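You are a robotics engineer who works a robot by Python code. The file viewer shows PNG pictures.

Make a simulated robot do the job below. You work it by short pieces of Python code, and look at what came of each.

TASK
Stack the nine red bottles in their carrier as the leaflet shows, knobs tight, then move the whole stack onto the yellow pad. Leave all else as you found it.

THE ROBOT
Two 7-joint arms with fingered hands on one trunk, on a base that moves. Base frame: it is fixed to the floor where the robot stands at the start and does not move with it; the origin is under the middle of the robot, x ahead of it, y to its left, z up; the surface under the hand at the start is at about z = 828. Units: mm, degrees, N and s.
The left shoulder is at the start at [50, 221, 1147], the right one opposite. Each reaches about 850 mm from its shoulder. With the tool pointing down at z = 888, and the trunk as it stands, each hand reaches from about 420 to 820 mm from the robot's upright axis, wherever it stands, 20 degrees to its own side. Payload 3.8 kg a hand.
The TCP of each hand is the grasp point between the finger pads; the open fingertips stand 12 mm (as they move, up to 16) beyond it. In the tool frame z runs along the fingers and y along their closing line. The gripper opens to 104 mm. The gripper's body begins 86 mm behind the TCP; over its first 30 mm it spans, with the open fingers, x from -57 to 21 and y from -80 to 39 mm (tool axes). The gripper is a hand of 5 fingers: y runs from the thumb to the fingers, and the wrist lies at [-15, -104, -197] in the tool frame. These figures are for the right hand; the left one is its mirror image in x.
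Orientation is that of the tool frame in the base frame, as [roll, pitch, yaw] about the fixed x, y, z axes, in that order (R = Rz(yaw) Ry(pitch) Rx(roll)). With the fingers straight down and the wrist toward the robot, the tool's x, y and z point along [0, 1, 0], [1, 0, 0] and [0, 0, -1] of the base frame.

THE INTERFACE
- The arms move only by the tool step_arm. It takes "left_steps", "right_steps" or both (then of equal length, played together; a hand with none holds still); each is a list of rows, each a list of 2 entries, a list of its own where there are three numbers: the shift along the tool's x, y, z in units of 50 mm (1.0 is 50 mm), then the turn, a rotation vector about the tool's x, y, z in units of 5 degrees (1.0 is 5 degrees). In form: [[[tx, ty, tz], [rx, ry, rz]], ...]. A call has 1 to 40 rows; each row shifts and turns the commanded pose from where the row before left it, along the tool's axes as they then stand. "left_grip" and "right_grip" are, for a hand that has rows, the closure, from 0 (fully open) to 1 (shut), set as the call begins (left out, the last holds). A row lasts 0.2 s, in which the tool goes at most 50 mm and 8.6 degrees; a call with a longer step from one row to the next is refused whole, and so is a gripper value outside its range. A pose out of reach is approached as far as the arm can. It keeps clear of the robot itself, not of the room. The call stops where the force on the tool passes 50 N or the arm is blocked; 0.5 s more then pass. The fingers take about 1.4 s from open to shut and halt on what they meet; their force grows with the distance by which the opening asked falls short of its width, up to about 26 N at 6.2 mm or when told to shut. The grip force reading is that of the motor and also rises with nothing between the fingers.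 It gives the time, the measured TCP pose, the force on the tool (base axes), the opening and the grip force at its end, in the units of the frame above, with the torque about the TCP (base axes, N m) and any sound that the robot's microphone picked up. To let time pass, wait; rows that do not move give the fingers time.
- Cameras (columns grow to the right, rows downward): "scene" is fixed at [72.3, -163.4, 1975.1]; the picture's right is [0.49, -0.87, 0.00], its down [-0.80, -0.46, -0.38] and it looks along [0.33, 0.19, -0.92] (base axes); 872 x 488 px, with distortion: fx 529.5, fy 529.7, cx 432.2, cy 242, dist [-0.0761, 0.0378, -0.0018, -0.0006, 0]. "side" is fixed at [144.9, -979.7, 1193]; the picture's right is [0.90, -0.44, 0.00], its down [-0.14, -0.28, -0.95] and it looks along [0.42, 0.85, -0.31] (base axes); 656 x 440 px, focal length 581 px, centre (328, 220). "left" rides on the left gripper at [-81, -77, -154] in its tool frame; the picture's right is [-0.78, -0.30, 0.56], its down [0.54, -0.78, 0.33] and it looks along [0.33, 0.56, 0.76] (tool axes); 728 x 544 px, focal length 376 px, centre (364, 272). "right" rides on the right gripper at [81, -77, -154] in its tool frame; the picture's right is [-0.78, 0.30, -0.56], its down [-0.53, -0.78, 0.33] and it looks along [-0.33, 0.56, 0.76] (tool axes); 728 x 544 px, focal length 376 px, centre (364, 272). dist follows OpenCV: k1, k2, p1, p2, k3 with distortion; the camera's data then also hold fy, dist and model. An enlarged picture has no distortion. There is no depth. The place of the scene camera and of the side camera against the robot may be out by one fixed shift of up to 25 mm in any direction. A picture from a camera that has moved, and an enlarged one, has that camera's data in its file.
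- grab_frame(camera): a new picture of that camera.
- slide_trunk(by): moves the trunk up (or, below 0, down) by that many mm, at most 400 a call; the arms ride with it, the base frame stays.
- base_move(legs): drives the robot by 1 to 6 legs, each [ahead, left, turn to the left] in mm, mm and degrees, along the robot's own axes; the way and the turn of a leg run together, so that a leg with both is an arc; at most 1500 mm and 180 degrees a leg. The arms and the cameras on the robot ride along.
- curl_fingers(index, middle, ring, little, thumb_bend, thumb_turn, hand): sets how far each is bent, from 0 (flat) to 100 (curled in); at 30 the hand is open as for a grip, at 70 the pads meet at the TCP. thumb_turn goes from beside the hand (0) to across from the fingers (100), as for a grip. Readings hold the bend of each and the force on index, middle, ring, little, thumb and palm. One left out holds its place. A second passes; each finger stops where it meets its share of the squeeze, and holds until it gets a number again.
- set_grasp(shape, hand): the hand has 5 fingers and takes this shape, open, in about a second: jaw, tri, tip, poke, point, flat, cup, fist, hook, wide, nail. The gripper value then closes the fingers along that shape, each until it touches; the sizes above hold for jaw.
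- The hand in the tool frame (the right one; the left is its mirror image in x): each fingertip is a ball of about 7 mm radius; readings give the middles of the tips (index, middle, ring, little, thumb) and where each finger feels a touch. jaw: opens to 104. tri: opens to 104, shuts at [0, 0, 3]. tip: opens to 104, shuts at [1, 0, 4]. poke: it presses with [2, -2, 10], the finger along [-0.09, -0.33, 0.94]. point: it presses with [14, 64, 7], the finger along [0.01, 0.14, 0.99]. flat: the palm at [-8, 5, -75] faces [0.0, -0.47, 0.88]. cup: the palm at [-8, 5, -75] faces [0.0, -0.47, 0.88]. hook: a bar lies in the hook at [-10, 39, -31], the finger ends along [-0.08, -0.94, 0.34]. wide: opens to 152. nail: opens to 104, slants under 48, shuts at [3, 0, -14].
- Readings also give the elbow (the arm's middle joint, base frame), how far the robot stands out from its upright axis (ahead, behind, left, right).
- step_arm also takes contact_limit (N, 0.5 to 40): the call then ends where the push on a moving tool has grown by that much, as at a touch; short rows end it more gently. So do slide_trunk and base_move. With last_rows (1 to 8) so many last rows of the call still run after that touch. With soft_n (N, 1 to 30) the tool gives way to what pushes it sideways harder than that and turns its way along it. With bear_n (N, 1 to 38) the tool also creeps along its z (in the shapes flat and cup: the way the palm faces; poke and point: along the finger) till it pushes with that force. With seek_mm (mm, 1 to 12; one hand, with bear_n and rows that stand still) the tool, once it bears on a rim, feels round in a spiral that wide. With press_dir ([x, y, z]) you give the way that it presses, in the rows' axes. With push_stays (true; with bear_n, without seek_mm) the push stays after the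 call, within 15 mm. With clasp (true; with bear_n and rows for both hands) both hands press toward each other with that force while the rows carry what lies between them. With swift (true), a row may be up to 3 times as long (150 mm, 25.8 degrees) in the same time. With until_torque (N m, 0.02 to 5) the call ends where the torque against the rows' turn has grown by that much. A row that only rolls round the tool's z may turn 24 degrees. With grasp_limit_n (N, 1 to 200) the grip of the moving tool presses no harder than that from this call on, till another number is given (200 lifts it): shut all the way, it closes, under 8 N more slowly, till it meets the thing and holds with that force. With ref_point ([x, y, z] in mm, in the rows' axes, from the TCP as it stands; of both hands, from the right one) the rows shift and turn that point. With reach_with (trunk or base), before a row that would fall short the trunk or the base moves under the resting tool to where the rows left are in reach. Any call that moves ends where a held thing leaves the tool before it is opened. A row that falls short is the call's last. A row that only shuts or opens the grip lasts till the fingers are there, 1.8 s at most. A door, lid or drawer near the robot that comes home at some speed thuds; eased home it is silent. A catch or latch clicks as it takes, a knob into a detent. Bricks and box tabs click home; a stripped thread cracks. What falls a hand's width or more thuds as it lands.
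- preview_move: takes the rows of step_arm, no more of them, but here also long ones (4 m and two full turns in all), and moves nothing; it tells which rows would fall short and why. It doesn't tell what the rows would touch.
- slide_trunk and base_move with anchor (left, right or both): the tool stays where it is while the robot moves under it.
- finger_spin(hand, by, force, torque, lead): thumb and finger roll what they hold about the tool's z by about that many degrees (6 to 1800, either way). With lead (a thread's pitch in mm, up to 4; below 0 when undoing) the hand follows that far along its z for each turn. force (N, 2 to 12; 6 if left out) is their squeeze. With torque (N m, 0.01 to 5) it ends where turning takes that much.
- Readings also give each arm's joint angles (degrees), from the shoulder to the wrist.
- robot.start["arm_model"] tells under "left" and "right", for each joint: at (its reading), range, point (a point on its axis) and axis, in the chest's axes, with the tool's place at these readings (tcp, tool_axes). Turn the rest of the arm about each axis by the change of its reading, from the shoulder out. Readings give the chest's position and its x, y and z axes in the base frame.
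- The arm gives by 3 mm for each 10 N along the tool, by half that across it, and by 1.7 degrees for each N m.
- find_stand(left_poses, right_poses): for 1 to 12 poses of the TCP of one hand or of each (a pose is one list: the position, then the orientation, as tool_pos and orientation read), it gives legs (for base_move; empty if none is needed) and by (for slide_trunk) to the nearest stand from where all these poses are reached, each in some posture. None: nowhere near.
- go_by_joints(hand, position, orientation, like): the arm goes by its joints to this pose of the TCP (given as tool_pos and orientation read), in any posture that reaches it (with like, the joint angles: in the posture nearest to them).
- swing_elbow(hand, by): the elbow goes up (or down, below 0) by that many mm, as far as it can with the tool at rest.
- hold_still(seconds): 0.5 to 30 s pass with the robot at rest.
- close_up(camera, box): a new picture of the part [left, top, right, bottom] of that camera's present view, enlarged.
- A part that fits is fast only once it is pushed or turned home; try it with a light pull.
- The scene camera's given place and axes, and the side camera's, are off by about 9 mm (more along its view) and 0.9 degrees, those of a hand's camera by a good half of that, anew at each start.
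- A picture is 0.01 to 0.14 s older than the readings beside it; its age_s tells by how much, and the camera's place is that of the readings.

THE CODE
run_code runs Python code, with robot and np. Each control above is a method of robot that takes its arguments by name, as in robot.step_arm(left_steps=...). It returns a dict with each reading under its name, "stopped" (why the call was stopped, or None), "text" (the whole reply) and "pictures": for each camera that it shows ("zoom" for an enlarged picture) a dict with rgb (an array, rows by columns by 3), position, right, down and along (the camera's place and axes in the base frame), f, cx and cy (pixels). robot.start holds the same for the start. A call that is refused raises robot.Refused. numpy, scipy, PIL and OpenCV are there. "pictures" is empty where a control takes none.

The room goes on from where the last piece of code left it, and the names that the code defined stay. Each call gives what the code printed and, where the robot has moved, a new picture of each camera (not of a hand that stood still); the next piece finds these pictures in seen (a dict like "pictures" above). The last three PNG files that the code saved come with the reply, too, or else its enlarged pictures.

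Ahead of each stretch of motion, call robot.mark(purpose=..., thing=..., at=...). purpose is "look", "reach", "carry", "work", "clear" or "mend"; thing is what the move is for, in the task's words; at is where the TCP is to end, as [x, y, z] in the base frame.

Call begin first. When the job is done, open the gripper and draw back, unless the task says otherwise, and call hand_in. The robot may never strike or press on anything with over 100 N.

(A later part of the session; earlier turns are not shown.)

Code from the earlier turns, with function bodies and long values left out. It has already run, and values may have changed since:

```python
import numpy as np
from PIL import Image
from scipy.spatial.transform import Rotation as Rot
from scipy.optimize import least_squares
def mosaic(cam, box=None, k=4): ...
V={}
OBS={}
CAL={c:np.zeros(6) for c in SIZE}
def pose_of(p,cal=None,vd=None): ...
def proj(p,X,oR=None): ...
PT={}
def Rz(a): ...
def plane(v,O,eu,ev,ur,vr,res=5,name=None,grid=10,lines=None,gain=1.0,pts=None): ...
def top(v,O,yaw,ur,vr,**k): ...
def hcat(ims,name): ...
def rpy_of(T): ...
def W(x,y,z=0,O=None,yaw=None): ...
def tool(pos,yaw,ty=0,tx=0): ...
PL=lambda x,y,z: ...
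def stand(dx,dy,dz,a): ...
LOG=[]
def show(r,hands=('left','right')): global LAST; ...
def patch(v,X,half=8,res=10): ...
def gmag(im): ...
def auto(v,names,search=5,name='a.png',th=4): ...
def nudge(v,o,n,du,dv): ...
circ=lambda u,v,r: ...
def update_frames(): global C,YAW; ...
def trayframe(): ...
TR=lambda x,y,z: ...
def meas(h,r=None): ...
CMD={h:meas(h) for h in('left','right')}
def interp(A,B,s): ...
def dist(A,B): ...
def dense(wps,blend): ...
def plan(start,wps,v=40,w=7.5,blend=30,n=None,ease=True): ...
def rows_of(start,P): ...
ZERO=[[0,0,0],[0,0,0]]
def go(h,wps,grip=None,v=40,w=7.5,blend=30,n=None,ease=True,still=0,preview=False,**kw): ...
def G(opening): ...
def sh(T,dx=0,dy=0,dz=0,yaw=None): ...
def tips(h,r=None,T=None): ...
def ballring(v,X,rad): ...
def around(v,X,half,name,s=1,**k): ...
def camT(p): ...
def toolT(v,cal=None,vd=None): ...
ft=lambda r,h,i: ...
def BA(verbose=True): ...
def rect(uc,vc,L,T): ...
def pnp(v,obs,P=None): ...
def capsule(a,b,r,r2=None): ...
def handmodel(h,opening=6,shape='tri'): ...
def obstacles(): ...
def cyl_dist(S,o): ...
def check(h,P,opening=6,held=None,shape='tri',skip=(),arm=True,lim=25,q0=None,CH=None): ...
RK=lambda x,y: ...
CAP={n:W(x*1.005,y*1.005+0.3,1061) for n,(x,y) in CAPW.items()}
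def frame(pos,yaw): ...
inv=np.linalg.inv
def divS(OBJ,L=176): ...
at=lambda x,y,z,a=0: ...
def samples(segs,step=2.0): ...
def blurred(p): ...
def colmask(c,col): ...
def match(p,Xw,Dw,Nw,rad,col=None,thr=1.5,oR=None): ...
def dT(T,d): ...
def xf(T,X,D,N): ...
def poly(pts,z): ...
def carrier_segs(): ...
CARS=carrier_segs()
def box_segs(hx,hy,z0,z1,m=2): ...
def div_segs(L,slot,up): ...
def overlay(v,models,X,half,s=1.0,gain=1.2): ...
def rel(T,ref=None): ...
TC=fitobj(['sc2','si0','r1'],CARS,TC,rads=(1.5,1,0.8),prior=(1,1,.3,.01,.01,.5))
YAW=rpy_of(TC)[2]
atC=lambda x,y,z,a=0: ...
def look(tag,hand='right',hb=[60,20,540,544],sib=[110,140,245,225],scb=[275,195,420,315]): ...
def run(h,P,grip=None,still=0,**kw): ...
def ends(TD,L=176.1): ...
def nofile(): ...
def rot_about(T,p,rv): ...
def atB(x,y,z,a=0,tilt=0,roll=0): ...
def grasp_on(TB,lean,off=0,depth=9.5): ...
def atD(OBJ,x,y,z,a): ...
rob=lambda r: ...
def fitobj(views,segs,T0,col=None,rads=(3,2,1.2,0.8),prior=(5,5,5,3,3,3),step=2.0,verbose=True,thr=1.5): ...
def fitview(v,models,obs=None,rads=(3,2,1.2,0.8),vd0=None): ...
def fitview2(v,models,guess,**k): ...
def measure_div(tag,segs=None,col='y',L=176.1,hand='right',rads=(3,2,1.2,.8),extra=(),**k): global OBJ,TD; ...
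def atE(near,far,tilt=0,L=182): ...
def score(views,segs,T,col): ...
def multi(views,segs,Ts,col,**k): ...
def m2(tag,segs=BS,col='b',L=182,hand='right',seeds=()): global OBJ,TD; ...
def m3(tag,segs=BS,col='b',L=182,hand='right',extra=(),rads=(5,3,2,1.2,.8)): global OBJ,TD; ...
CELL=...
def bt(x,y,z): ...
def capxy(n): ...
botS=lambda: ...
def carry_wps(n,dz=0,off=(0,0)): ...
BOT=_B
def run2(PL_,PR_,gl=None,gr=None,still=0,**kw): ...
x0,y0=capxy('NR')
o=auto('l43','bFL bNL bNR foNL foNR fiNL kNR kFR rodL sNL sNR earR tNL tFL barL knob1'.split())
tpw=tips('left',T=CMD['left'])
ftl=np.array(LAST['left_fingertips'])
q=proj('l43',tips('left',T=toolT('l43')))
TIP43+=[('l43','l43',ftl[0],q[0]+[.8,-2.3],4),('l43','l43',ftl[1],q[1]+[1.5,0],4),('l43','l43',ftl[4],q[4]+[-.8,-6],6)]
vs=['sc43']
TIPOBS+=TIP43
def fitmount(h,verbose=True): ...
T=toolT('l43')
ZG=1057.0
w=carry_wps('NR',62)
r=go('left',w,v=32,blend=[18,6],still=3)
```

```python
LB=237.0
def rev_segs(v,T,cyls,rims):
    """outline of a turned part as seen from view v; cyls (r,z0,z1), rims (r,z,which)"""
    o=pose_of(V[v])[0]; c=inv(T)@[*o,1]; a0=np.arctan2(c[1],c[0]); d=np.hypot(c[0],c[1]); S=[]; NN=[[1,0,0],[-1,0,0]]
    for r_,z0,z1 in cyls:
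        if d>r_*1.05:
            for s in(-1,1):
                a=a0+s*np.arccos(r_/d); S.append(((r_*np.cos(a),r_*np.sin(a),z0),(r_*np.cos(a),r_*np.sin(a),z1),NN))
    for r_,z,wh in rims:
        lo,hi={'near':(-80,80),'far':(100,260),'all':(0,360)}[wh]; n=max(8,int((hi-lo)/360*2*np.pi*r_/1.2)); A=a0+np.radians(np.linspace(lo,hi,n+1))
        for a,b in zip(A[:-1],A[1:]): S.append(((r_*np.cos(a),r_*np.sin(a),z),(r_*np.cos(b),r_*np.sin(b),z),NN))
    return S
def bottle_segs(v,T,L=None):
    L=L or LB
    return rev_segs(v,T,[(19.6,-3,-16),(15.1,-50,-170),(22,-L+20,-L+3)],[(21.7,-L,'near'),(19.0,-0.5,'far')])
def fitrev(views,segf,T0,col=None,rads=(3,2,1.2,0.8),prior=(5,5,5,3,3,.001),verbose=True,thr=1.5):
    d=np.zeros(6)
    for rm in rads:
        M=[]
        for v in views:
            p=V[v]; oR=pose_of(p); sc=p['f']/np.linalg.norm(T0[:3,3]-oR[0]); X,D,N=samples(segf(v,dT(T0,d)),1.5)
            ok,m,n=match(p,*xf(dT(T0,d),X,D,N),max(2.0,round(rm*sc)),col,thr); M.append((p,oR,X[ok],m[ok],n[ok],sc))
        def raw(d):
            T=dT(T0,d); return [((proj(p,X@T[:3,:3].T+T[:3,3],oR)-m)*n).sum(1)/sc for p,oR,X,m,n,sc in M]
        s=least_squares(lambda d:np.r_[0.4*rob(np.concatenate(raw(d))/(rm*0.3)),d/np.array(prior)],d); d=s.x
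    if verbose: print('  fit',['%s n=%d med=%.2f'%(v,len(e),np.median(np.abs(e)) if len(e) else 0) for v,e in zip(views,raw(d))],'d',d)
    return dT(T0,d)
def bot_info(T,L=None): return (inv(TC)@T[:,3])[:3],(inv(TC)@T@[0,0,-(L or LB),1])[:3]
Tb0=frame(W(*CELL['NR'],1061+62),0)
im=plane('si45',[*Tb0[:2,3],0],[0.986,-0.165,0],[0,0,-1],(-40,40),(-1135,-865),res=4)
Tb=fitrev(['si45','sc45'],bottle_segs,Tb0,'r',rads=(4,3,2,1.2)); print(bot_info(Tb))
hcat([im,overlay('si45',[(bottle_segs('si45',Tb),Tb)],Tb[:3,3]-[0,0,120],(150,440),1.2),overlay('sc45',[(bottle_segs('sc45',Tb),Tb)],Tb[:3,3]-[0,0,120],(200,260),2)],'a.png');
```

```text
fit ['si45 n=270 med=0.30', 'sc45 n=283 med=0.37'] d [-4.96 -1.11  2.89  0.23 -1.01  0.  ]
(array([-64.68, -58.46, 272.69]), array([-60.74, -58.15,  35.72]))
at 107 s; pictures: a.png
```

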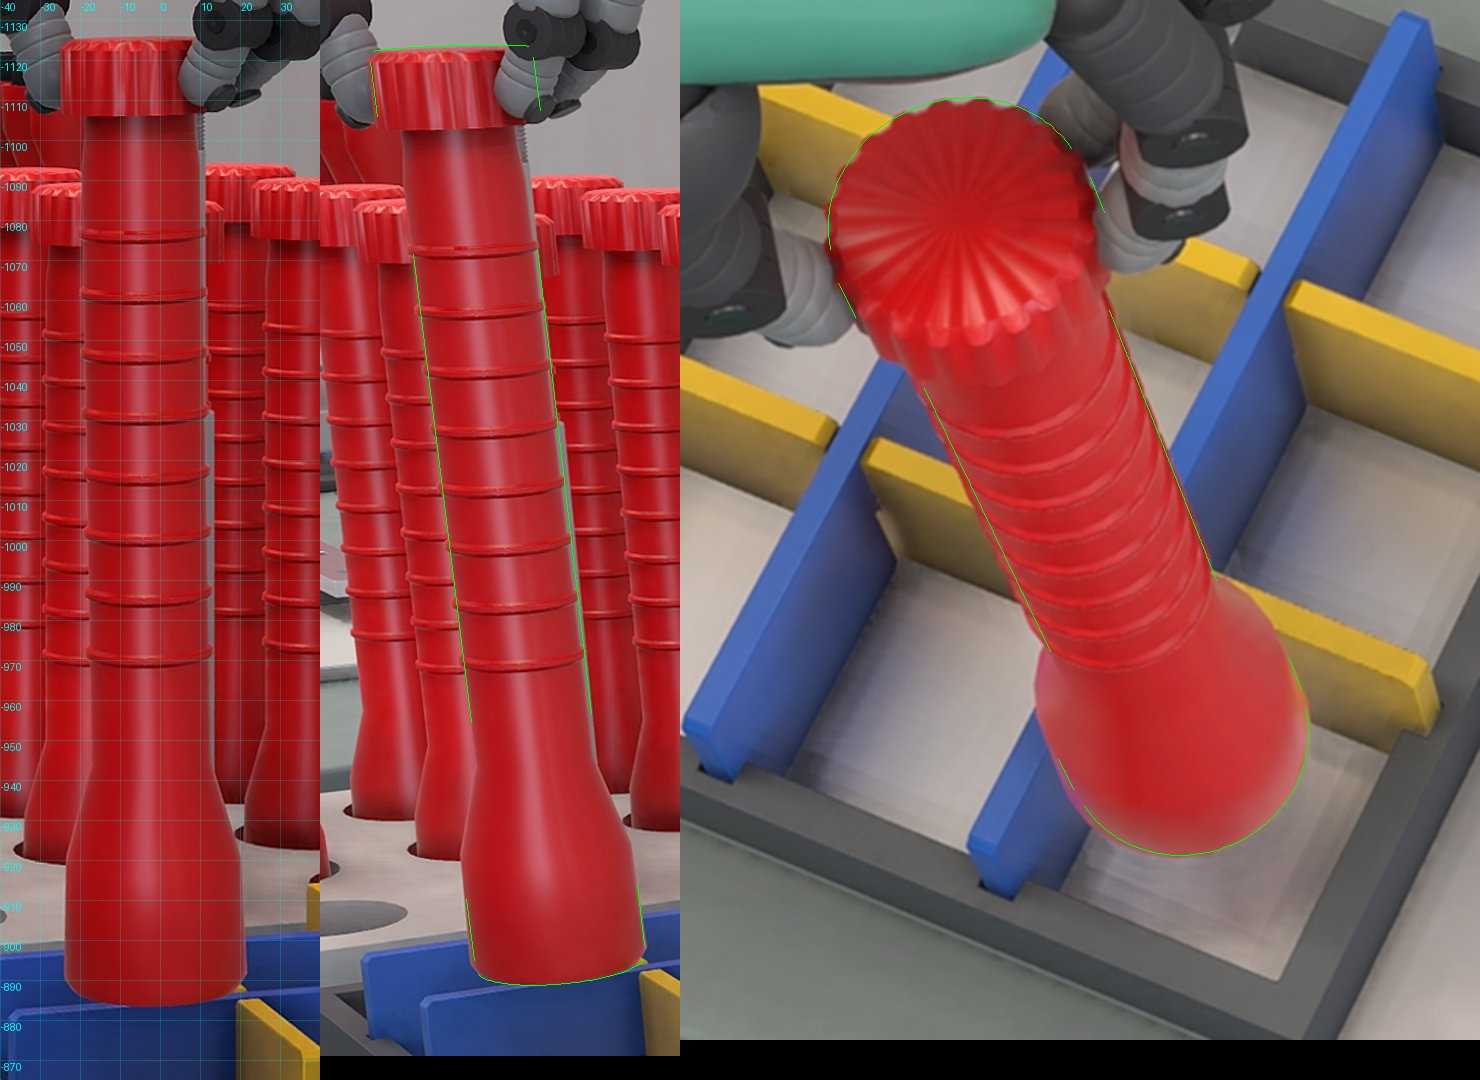

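```python
T0=CMD['left'].copy()
r=go('left',[sh(T0,dx=0.8,dz=-15),sh(T0,dx=0.8,dz=-57)],v=22,blend=5)
T1=CMD['left'].copy()
r=run('left',[sh(T1,dz=-d) for d in(2,3.5,5,6.2)],still=2,contact_limit=3)
V['si46']=mosaic('side',[110,60,219,220],6); V['sc46']=mosaic('scene',[270,200,400,315],6)
Tb=fitrev(['si46','sc46'],bottle_segs,sh(Tb,dx=.8,dz=-62),'r',rads=(3,2,1.2)); print(bot_info(Tb)); nofile()
```

```text
t 108.2 stopped: None
  left [332.3, 158.3, 1062.1] [177.1, 0.1, 53.0] F [0.5, 0.4, 0.2] M [-0.03, -0.01, -0.01] gap 30.2 gf 11.9 ff [7.4, 4.6, 0.1, 0.1, 11.7, 0.0] q [61.0, 32.9, -46.7, 121.2, 57.1, -86.7, 24.0]
   ["left joints allow a turn about the tool's z of: [190.0, -170.0]"]
   rows 5 meas-cmd [-3.3  -0.09  0.1 ] [-0.02  0.14 -0.21]
t 109.8 stopped: stopped in row 5 (left hand): the force on the tool changed by as much as was asked; the commanded pose now lies on the row's line, as far along as the tool got
  left [334.1, 158.3, 1058.8] [177.0, 0.1, 53.0] F [-0.6, -0.2, 1.0] M [0.0, 0.0, 0.03] gap 30.2 gf 12.0 ff [7.6, 4.7, 0.0, 0.1, 11.9, 0.1] q [60.5, 33.1, -46.9, 121.3, 56.8, -86.2, 23.8]
   ["left joints allow a turn about the tool's z of: [190.0, -170.0]", "stopped in row 5 (left hand): the force on the tool changed by as much as was asked; the commanded pose now lies on the row's line, as far along as the tool got"]
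   rows 6 meas-cmd [-1.5  -0.09  3.  ]
  fit ['si46 n=204 med=0.26', 'sc46 n=243 med=0.41'] d [ 0.6   0.49  0.8   0.01 -0.01 -0.  ]
(array([-63.31, -58.07, 211.49]), array([-59.34, -57.74, -25.47]))
at 110 s; pictures: scene, left, side, a.png
```

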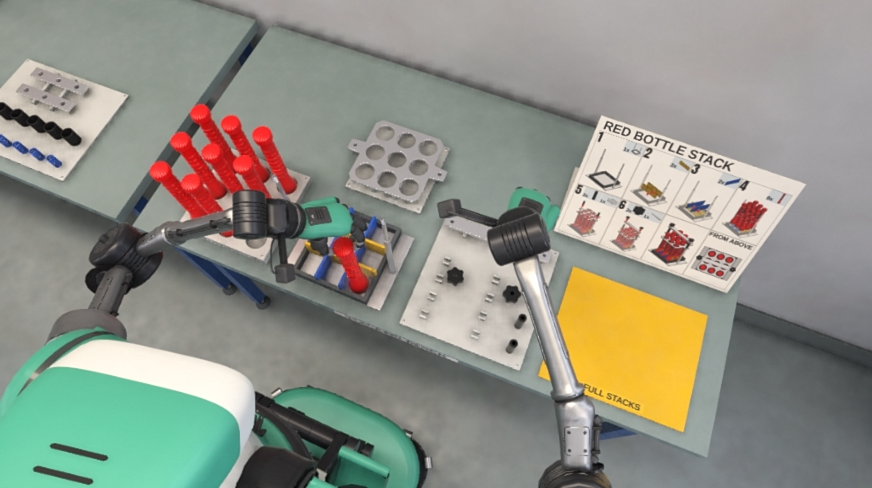

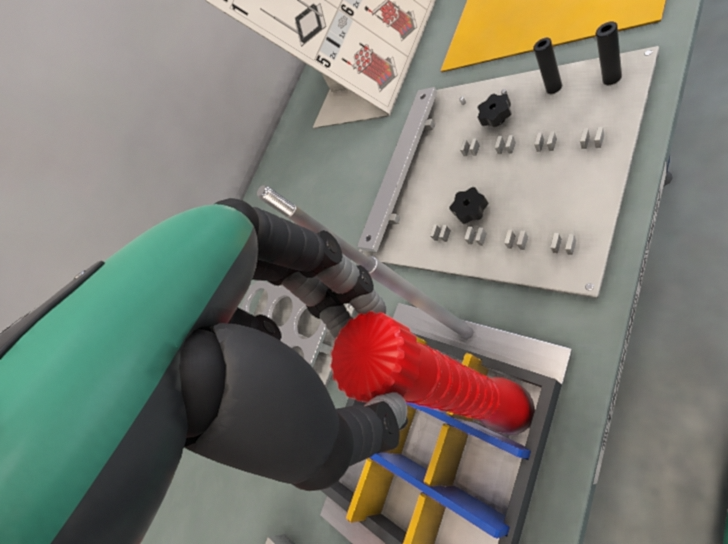

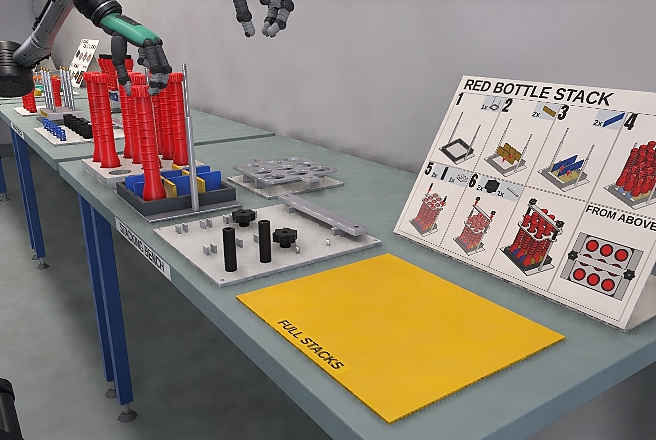

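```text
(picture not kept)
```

```python
def fuse(h,gp=0.3,gr=0.2):
    M=meas(h); CMD[h][:3,3]+=gp*(M[:3,3]-CMD[h][:3,3])
    CMD[h][:3,:3]=Rot.from_rotvec(gr*Rot.from_matrix(M[:3,:3]@CMD[h][:3,:3].T).as_rotvec()).as_matrix()@CMD[h][:3,:3]
def along(start,P,M):
    best=None
    for A,B in zip([start]+P[:-1],P):
        for s in np.linspace(0,1,21):
            T=interp(A,B,s); d=dist(T,M); d=d[0]+d[1]
            if best is None or d<best[0]: best=(d,T)
    return best[1]
def run(h,P,grip=None,still=0,gp=0.3,**kw):
    start=CMD[h].copy(); rows=rows_of(start,P)+[ZERO]*still
    a={h+'_steps':rows}
    if grip is not None: a[h+'_grip']=float(grip)
    r=robot.step_arm(**a,**kw); global LAST; LAST=r; LOG.append({k:v for k,v in r.items() if k!='pictures'})
    M=meas(h)
    if P: CMD[h]=(along(start,P,M) if r['stopped'] else P[-1]).copy()
    d=M[:3,3]-CMD[h][:3,3]
    known=('clock','left_','right_','trunk travel','robot x','stands out','chest ','left joints allow','right joints allow')
    print(' t',r['clock'],h,r[h+'_tool_pos'],'meas-cmd',d,'F',r[h+'_ft_force'],'M',r[h+'_torque'],'gap',r[h+'_finger_gap'],'ff',r[h+'_finger forces'],'q',np.round(r[h+'_joint angles']).astype(int).tolist(),[l for l in r['text'].split('\n') if not l.startswith(known)])
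    if np.linalg.norm(d)>6: CMD[h]=M; print('   !! far from the commanded pose')
    elif P and gp: fuse(h,gp)
    return r
def go(h,wps,grip=None,v=40,w=7.5,blend=30,n=None,ease=True,still=0,preview=False,**kw):
    P=plan(CMD[h],wps,v,w,blend,n,ease) if wps else []
    if preview:
        print(len(P),robot.preview_move(**{h+'_steps':rows_of(CMD[h],P)})['text'].split('\n')[0]); return P
    return run(h,P,grip,still,**kw)
CMD['left']=T1.copy(); CMD['left'][:3,3]+=[-2.0,0.2,0]; CMD['left'][2,3]=1058.2
BOT['cNR']=(W(*CELL['NR'])[:2],827,1064,19.5)
ty_=np.array([np.cos(np.radians(-44)),np.sin(np.radians(-44))])   # tool y in the carrier frame
GOFF=1.3*ty_
def release_and_reach(n,k):
    robot.mark(purpose="clear",thing="red bottle %d"%(k-1),at=list(sh(CMD['left'],dz=70)[:3,3]))
    go('left',[],grip=G(51),still=1)
    x0,y0=capxy(n)+GOFF
    robot.mark(purpose="reach",thing="red bottle %d"%k,at=list(bt(x0,y0,ZG)[:3,3]))
    P=plan(CMD['left'],[sh(CMD['left'],dz=1133-CMD['left'][2,3]),bt(x0,y0,1133),bt(x0,y0,1085),bt(x0,y0,ZG)],38,blend=[40,40,5])
    BOT.pop('bot'+n,None); check('left',P,51,arm=False,lim=12)
    # last stretch slower
    P=P[:-1]; P=[T for T in P if not (T[2,3]<1075 and dist(T,bt(x0,y0,ZG))[0]<30)]
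    P+=[bt(x0,y0,z) for z in(1072,1062,ZG)]
    return run('left',P,still=1)
ZG=1057.5
r=release_and_reach('MR',2)
def capcheck(tag,n):
    V['l'+tag]=mosaic('left',[280,60,728,544],3)
    return V['l'+tag]
V['sc47']=mosaic('scene',[215,130,400,315],6); V['si47']=mosaic('side',[100,50,209,200],6)
Tb1=fitrev(['si47','sc47'],bottle_segs,frame(W(*CELL['NR'],1064),0),'r',rads=(3,2,1.2)); print(bot_info(Tb1))
T=CMD['left']; tp=tips('left',T=T)
hcat([around('si47',T[:3,3],(170,150),None,s=2.5,lines=[ballring('si47',X,7) for X in tp[[0,1,4]]],gain=1.4,step=0),around('sc47',T[:3,3],(170,150),None,s=2.5,lines=[ballring('sc47',X,7) for X in tp[[0,1,4]]],gain=1.3,step=0)],'a.png');
```

```text
t 111.5 left [334.2, 158.3, 1058.3] meas-cmd [ 0.6  -0.29  0.1 ] F [-0.2, -0.6, -0.4] M [-0.02, 0.01, 0.04] gap 50.6 ff [0.1, 0.0, 0.0, 0.1, 0.1, 0.0] q [60, 33, -47, 121, 57, -86, 24] []
  check left rows 13 joint margin 99 q_end [ 60.  33. -47. 121.  57. -86.  24.] [((6.3, 0.0), ('thumb', 'cNR')), ((6.4, 0.0), ('fingers', 'cNR'))]
 t 114.7 left [380.4, 432.6, 1056.4] meas-cmd [-0.35 -1.03 -1.1 ] F [-0.2, -0.3, 0.5] M [0.0, 0.0, -0.03] gap 50.6 ff [0.1, 0.0, 0.1, 0.0, 0.0, 0.0] q [47, 56, -21, 100, 82, -81, -19] []
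  fit ['si47 n=220 med=0.11', 'sc47 n=250 med=0.38'] d [ 0.01 -0.82  0.24  0.44 -0.11  0.  ]
(array([-59.8 , -58.83, 211.04]), array([-59.46, -57.15, -25.95]))
at 115 s; pictures: scene, left, side, a.png
```

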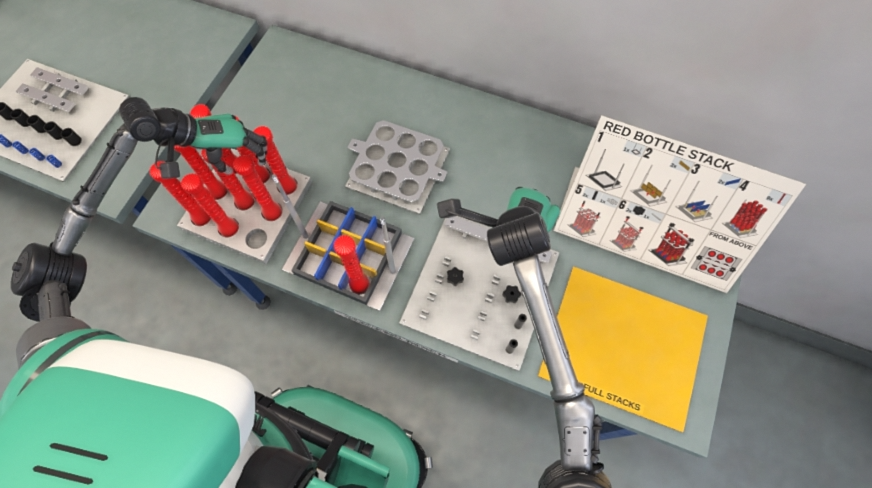

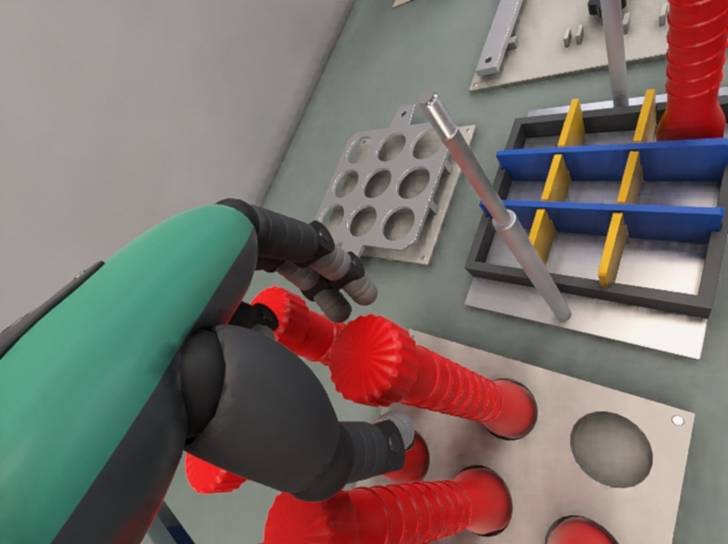

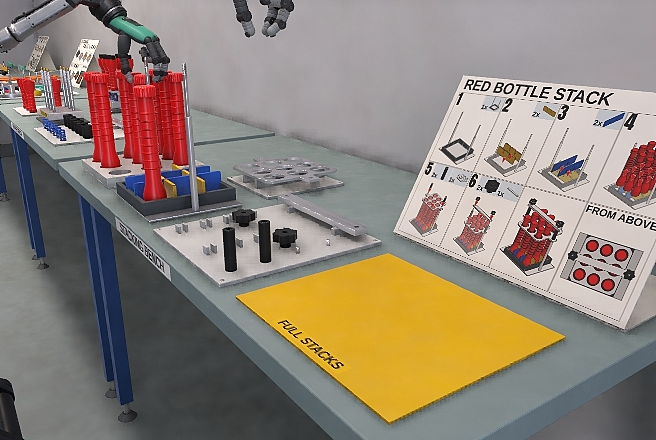

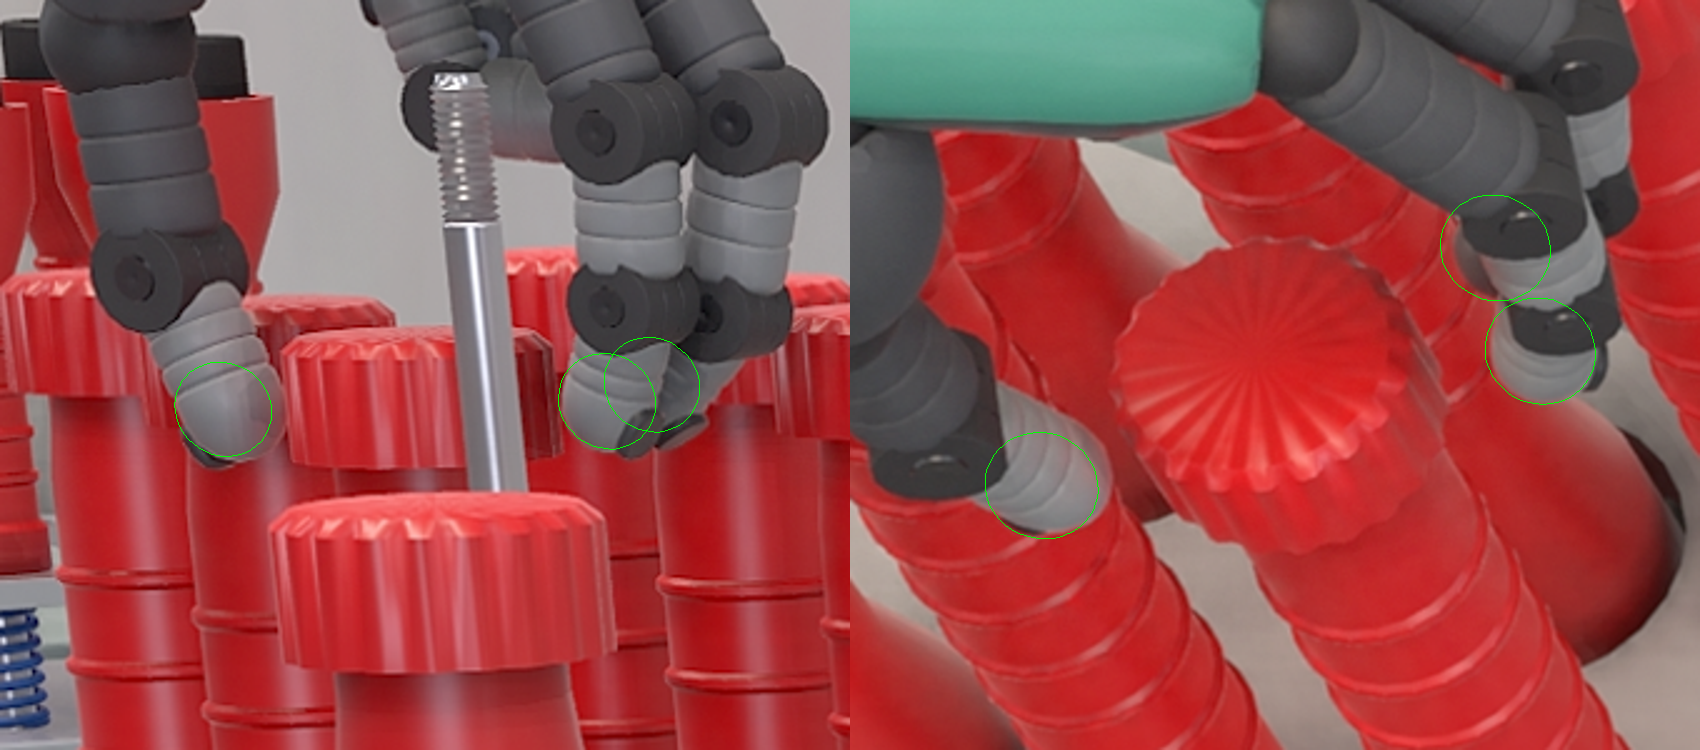

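```python
from PIL import Image
ims=[robot.grab_frame(camera=c)['pictures'][c]['rgb'] for c in ('scene','side','left')]
for n,i in zip(('a','b','c'),ims): Image.fromarray(i).save(n+'.png')
```

```text
at 115 s; pictures: a.png, b.png, c.png
```

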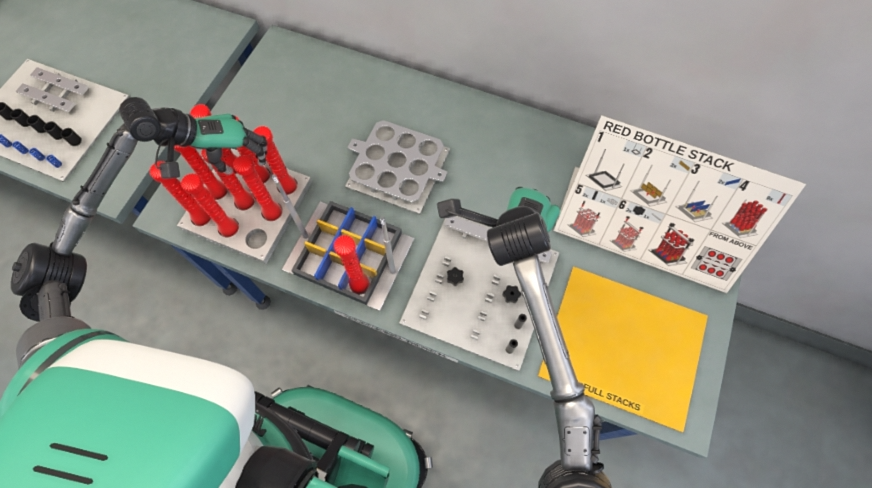

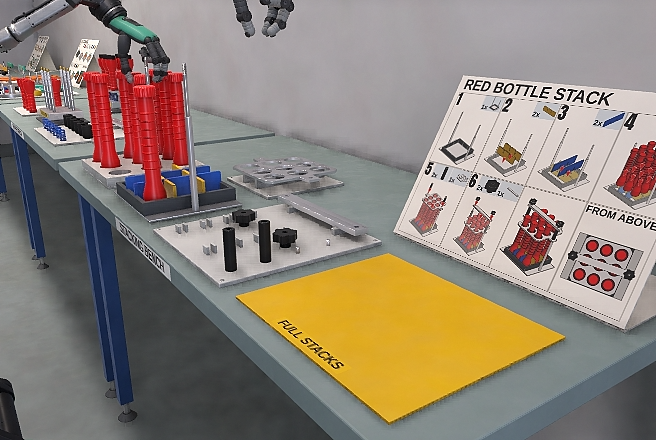

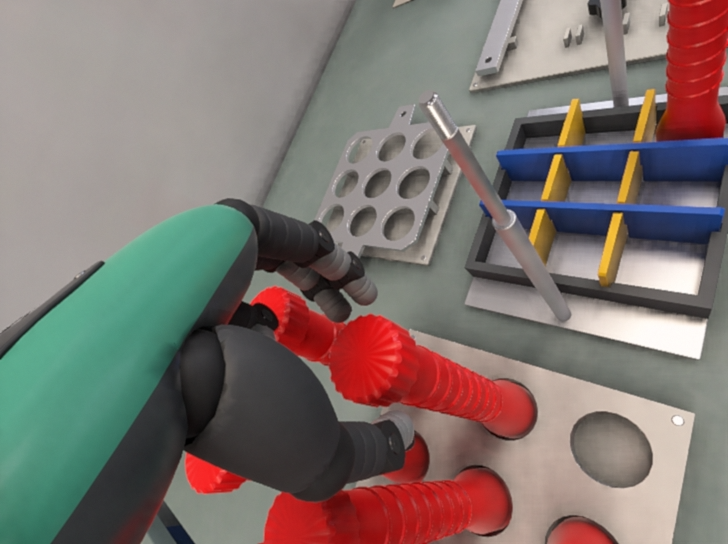

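```python
w=carry_wps('MR',62,off=GOFF)
P=plan(CMD['left'],w,32,blend=[18]+[35]*(len(w)-3)+[6])
check('left',P,39,held=botS(),lim=15)
go('left',[],grip=1,still=5,grasp_limit_n=12)
robot.mark(purpose="carry",thing="red bottle 2",at=list(bt(*(np.array(CELL['MR'])+GOFF),ZG)[:3,3]))
print(LAST['left_finger_gap'],LAST['left_finger forces'])
if 33<LAST['left_finger_gap']<42:
    r=go('left',w,v=32,blend=[18]+[35]*(len(w)-3)+[6],still=3)
```

```text
check left rows 13 joint margin 28 q_end [ 83.  34. -59. 105.  71. -79.  21.] []
 t 116.9 left [380.4, 432.4, 1056.4] meas-cmd [-0.25 -0.92 -0.77] F [-0.4, -0.1, -0.4] M [0.0, 0.0, 0.02] gap 30.2 ff [7.4, 5.3, 0.1, 0.0, 12.0, 0.1] q [47, 56, -21, 100, 82, -81, -19] []
30.2 [7.4, 5.3, 0.1, 0.0, 12.0, 0.1]
at 117 s; pictures: scene, left, side
```

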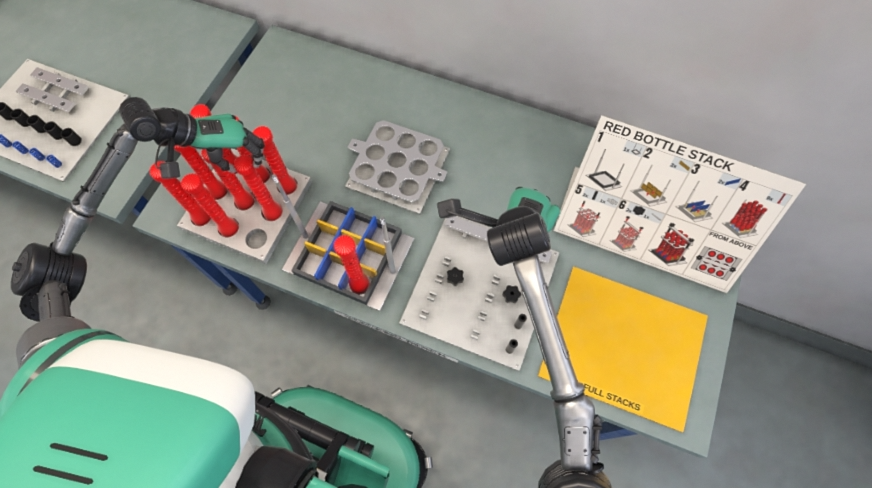

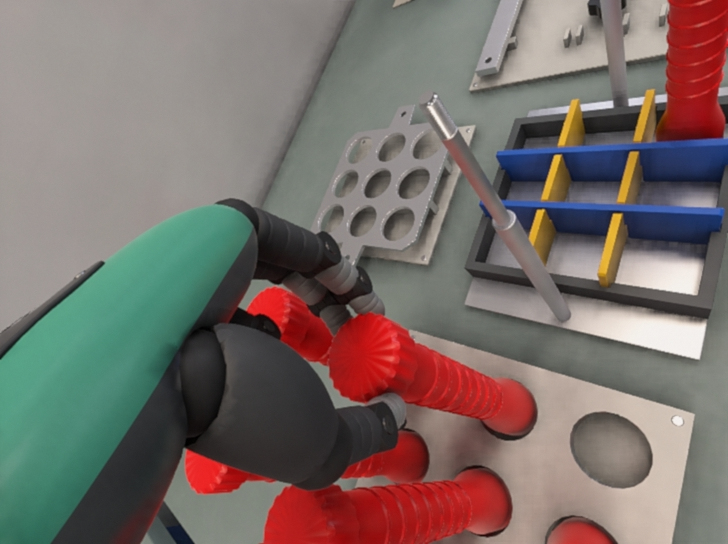

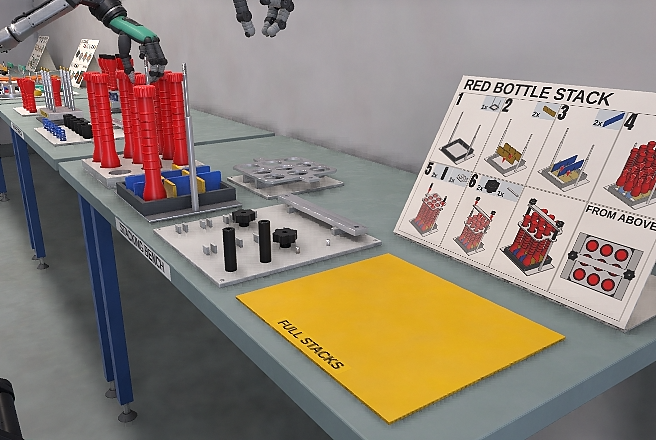

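```python
for r in LOG[-12:]:
    print(r['clock'],r.get('left_tool_pos'),r.get('left_finger_gap'),r.get('left_finger forces'),r.get('left_ft_force'))
print([k for k in LAST.keys()])
print(LAST['left_fingertips'] if 'left_fingertips' in LAST else '')
V['l']=mosaic('left',[240,250,480,480],4); Image.fromarray(V['l']['rgb']).save('a.png')
V['si']=mosaic('side',[90,20,200,110],6); Image.fromarray(V['si']['rgb']).save('b.png')
```

```text
92.9 [204.1, 603.4, 1108.8] 103.8 [0.0, 0.1, 0.0, 0.1, 0.0, 0.0] [0.0, -0.2, -0.4]
94.8 [204.3, 603.6, 1108.7] 103.8 [0.1, 0.1, 0.0, 0.0, 0.0, 0.1] [-0.3, -0.4, -0.5]
95.7 [204.3, 603.6, 1108.7] 102.2 [0.0, 0.1, 0.0, 0.0, 0.0, 0.0] [-0.1, -0.1, 0.3]
100.3 [306.4, 425.0, 1082.9] 55.0 [0.0, 0.0, 0.1, 0.0, 0.0, 0.0] [0.4, 0.6, 0.5]
101.3 [302.9, 424.1, 1057.0] 55.0 [0.1, 0.0, 0.0, 0.0, 0.1, 0.0] [-0.3, 0.2, -0.7]
103.4 [302.9, 424.1, 1057.1] 32.1 [5.6, 3.4, 0.0, 0.0, 9.1, 0.1] [0.2, 0.2, -0.1]
106.8 [333.1, 159.0, 1119.5] 30.4 [7.4, 4.1, 0.1, 0.0, 11.5, 0.0] [0.4, -0.2, 0.4]
108.2 [332.3, 158.3, 1062.1] 30.2 [7.4, 4.6, 0.1, 0.1, 11.7, 0.0] [0.5, 0.4, 0.2]
109.8 [334.1, 158.3, 1058.8] 30.2 [7.6, 4.7, 0.0, 0.1, 11.9, 0.1] [-0.6, -0.2, 1.0]
111.5 [334.2, 158.3, 1058.3] 50.6 [0.1, 0.0, 0.0, 0.1, 0.1, 0.0] [-0.2, -0.6, -0.4]
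114.7 [380.4, 432.6, 1056.4] 50.6 [0.1, 0.0, 0.1, 0.0, 0.0, 0.0] [-0.2, -0.3, 0.5]
116.9 [380.4, 432.4, 1056.4] 30.2 [7.4, 5.3, 0.1, 0.0, 12.0, 0.1] [-0.4, -0.1, -0.4]
['stopped', 'text', 'clock', 'left_tool_pos', 'left_orientation', 'left_ft_force', 'left_mean force', 'left_torque', 'left_finger_gap', 'left_finger_force', 'left_shape', 'left_bend', 'left_finger forces', 'left_fingertips', 'left_touch', 'left_joint angles', 'left_elbow', 'right_tool_pos', 'right_orientation', 'right_ft_force', 'right_mean force', 'right_torque', 'right_finger_gap', 'right_finger_force', 'right_shape', 'right_bend', 'right_finger forces', 'right_fingertips', 'right_joint angles', 'right_elbow', "left joints allow a turn about the tool's z of", 'trunk travel left (down, up)', 'robot x, y, heading', 'stands out', 'chest position', 'chest axes', 'pictures']
[[-8.9, 21.7, 4.4], [9.1, 20.8, 4.7], [24.6, -6.0, -63.9], [37.1, -5.2, -68.3], [-0.2, -25.7, 2.3]]
at 117 s; pictures: a.png, b.png
```

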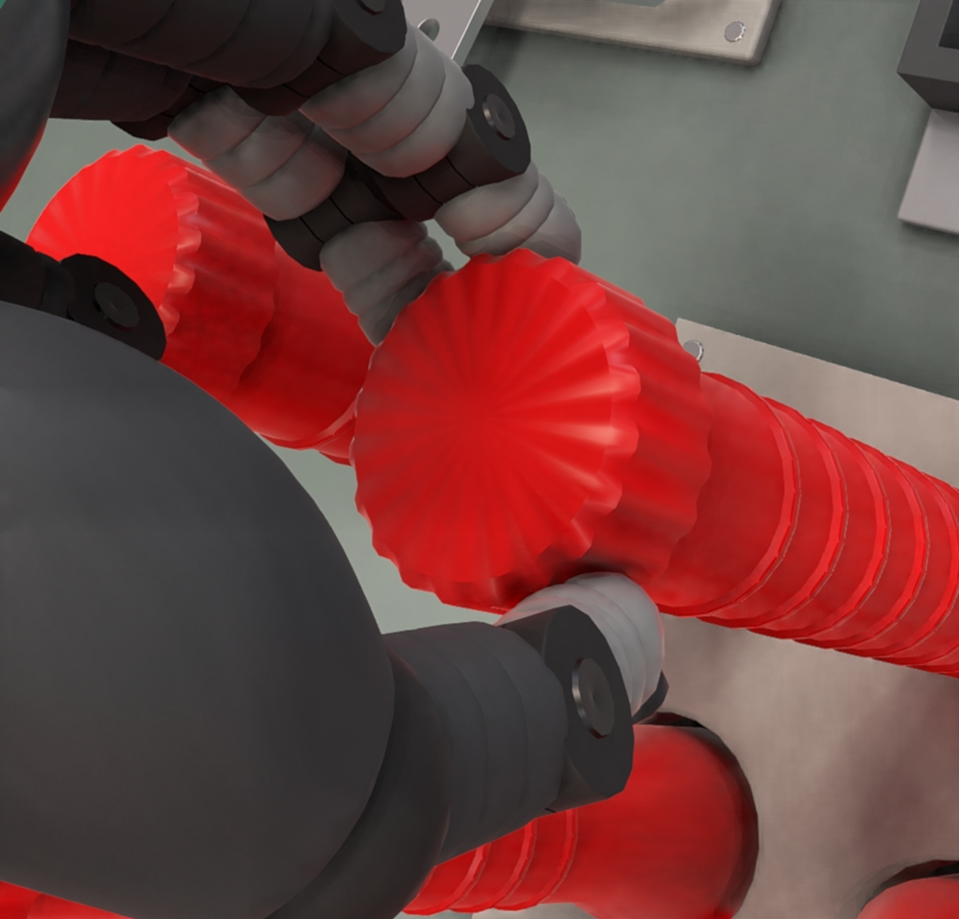

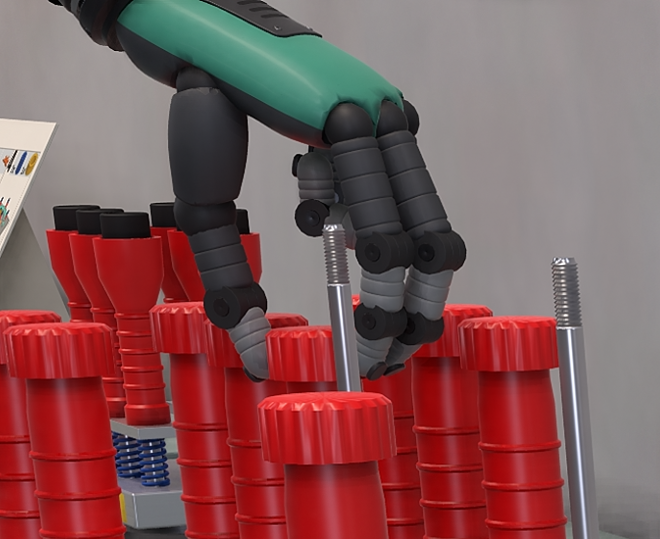

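```python
r=go('left',w,v=32,blend=[18]+[35]*(len(w)-3)+[6],still=3)
vs=look('b','left',[330,120,728,520],[110,30,219,220],[250,170,395,315])
def meas_bottle(vs,T0=None):
    if T0 is None:
        T0=frame(CMD['left'][:3,3]+[0,0,6],YAW)
    T=fitrev(vs,bottle_segs,T0,col=None,rads=(5,3,2,1.2,0.8))
    print('top,foot',bot_info(T))
    return T
import inspect
for v,n in zip(vs,'abc'): Image.fromarray(V[v]['rgb']).save(n+'.png')
```

```text
t 120.2 left [395.3, 165.0, 1120.8] meas-cmd [-0.07 -0.04  1.3 ] F [0.9, 0.9, -0.2] M [0.01, 0.0, 0.0] gap 30.2 ff [7.5, 5.1, 0.0, 0.0, 11.7, 0.0] q [71, 25, -44, 105, 61, -90, 16] []
at 120 s; pictures: scene, left, side, a.png, b.png, c.png
```

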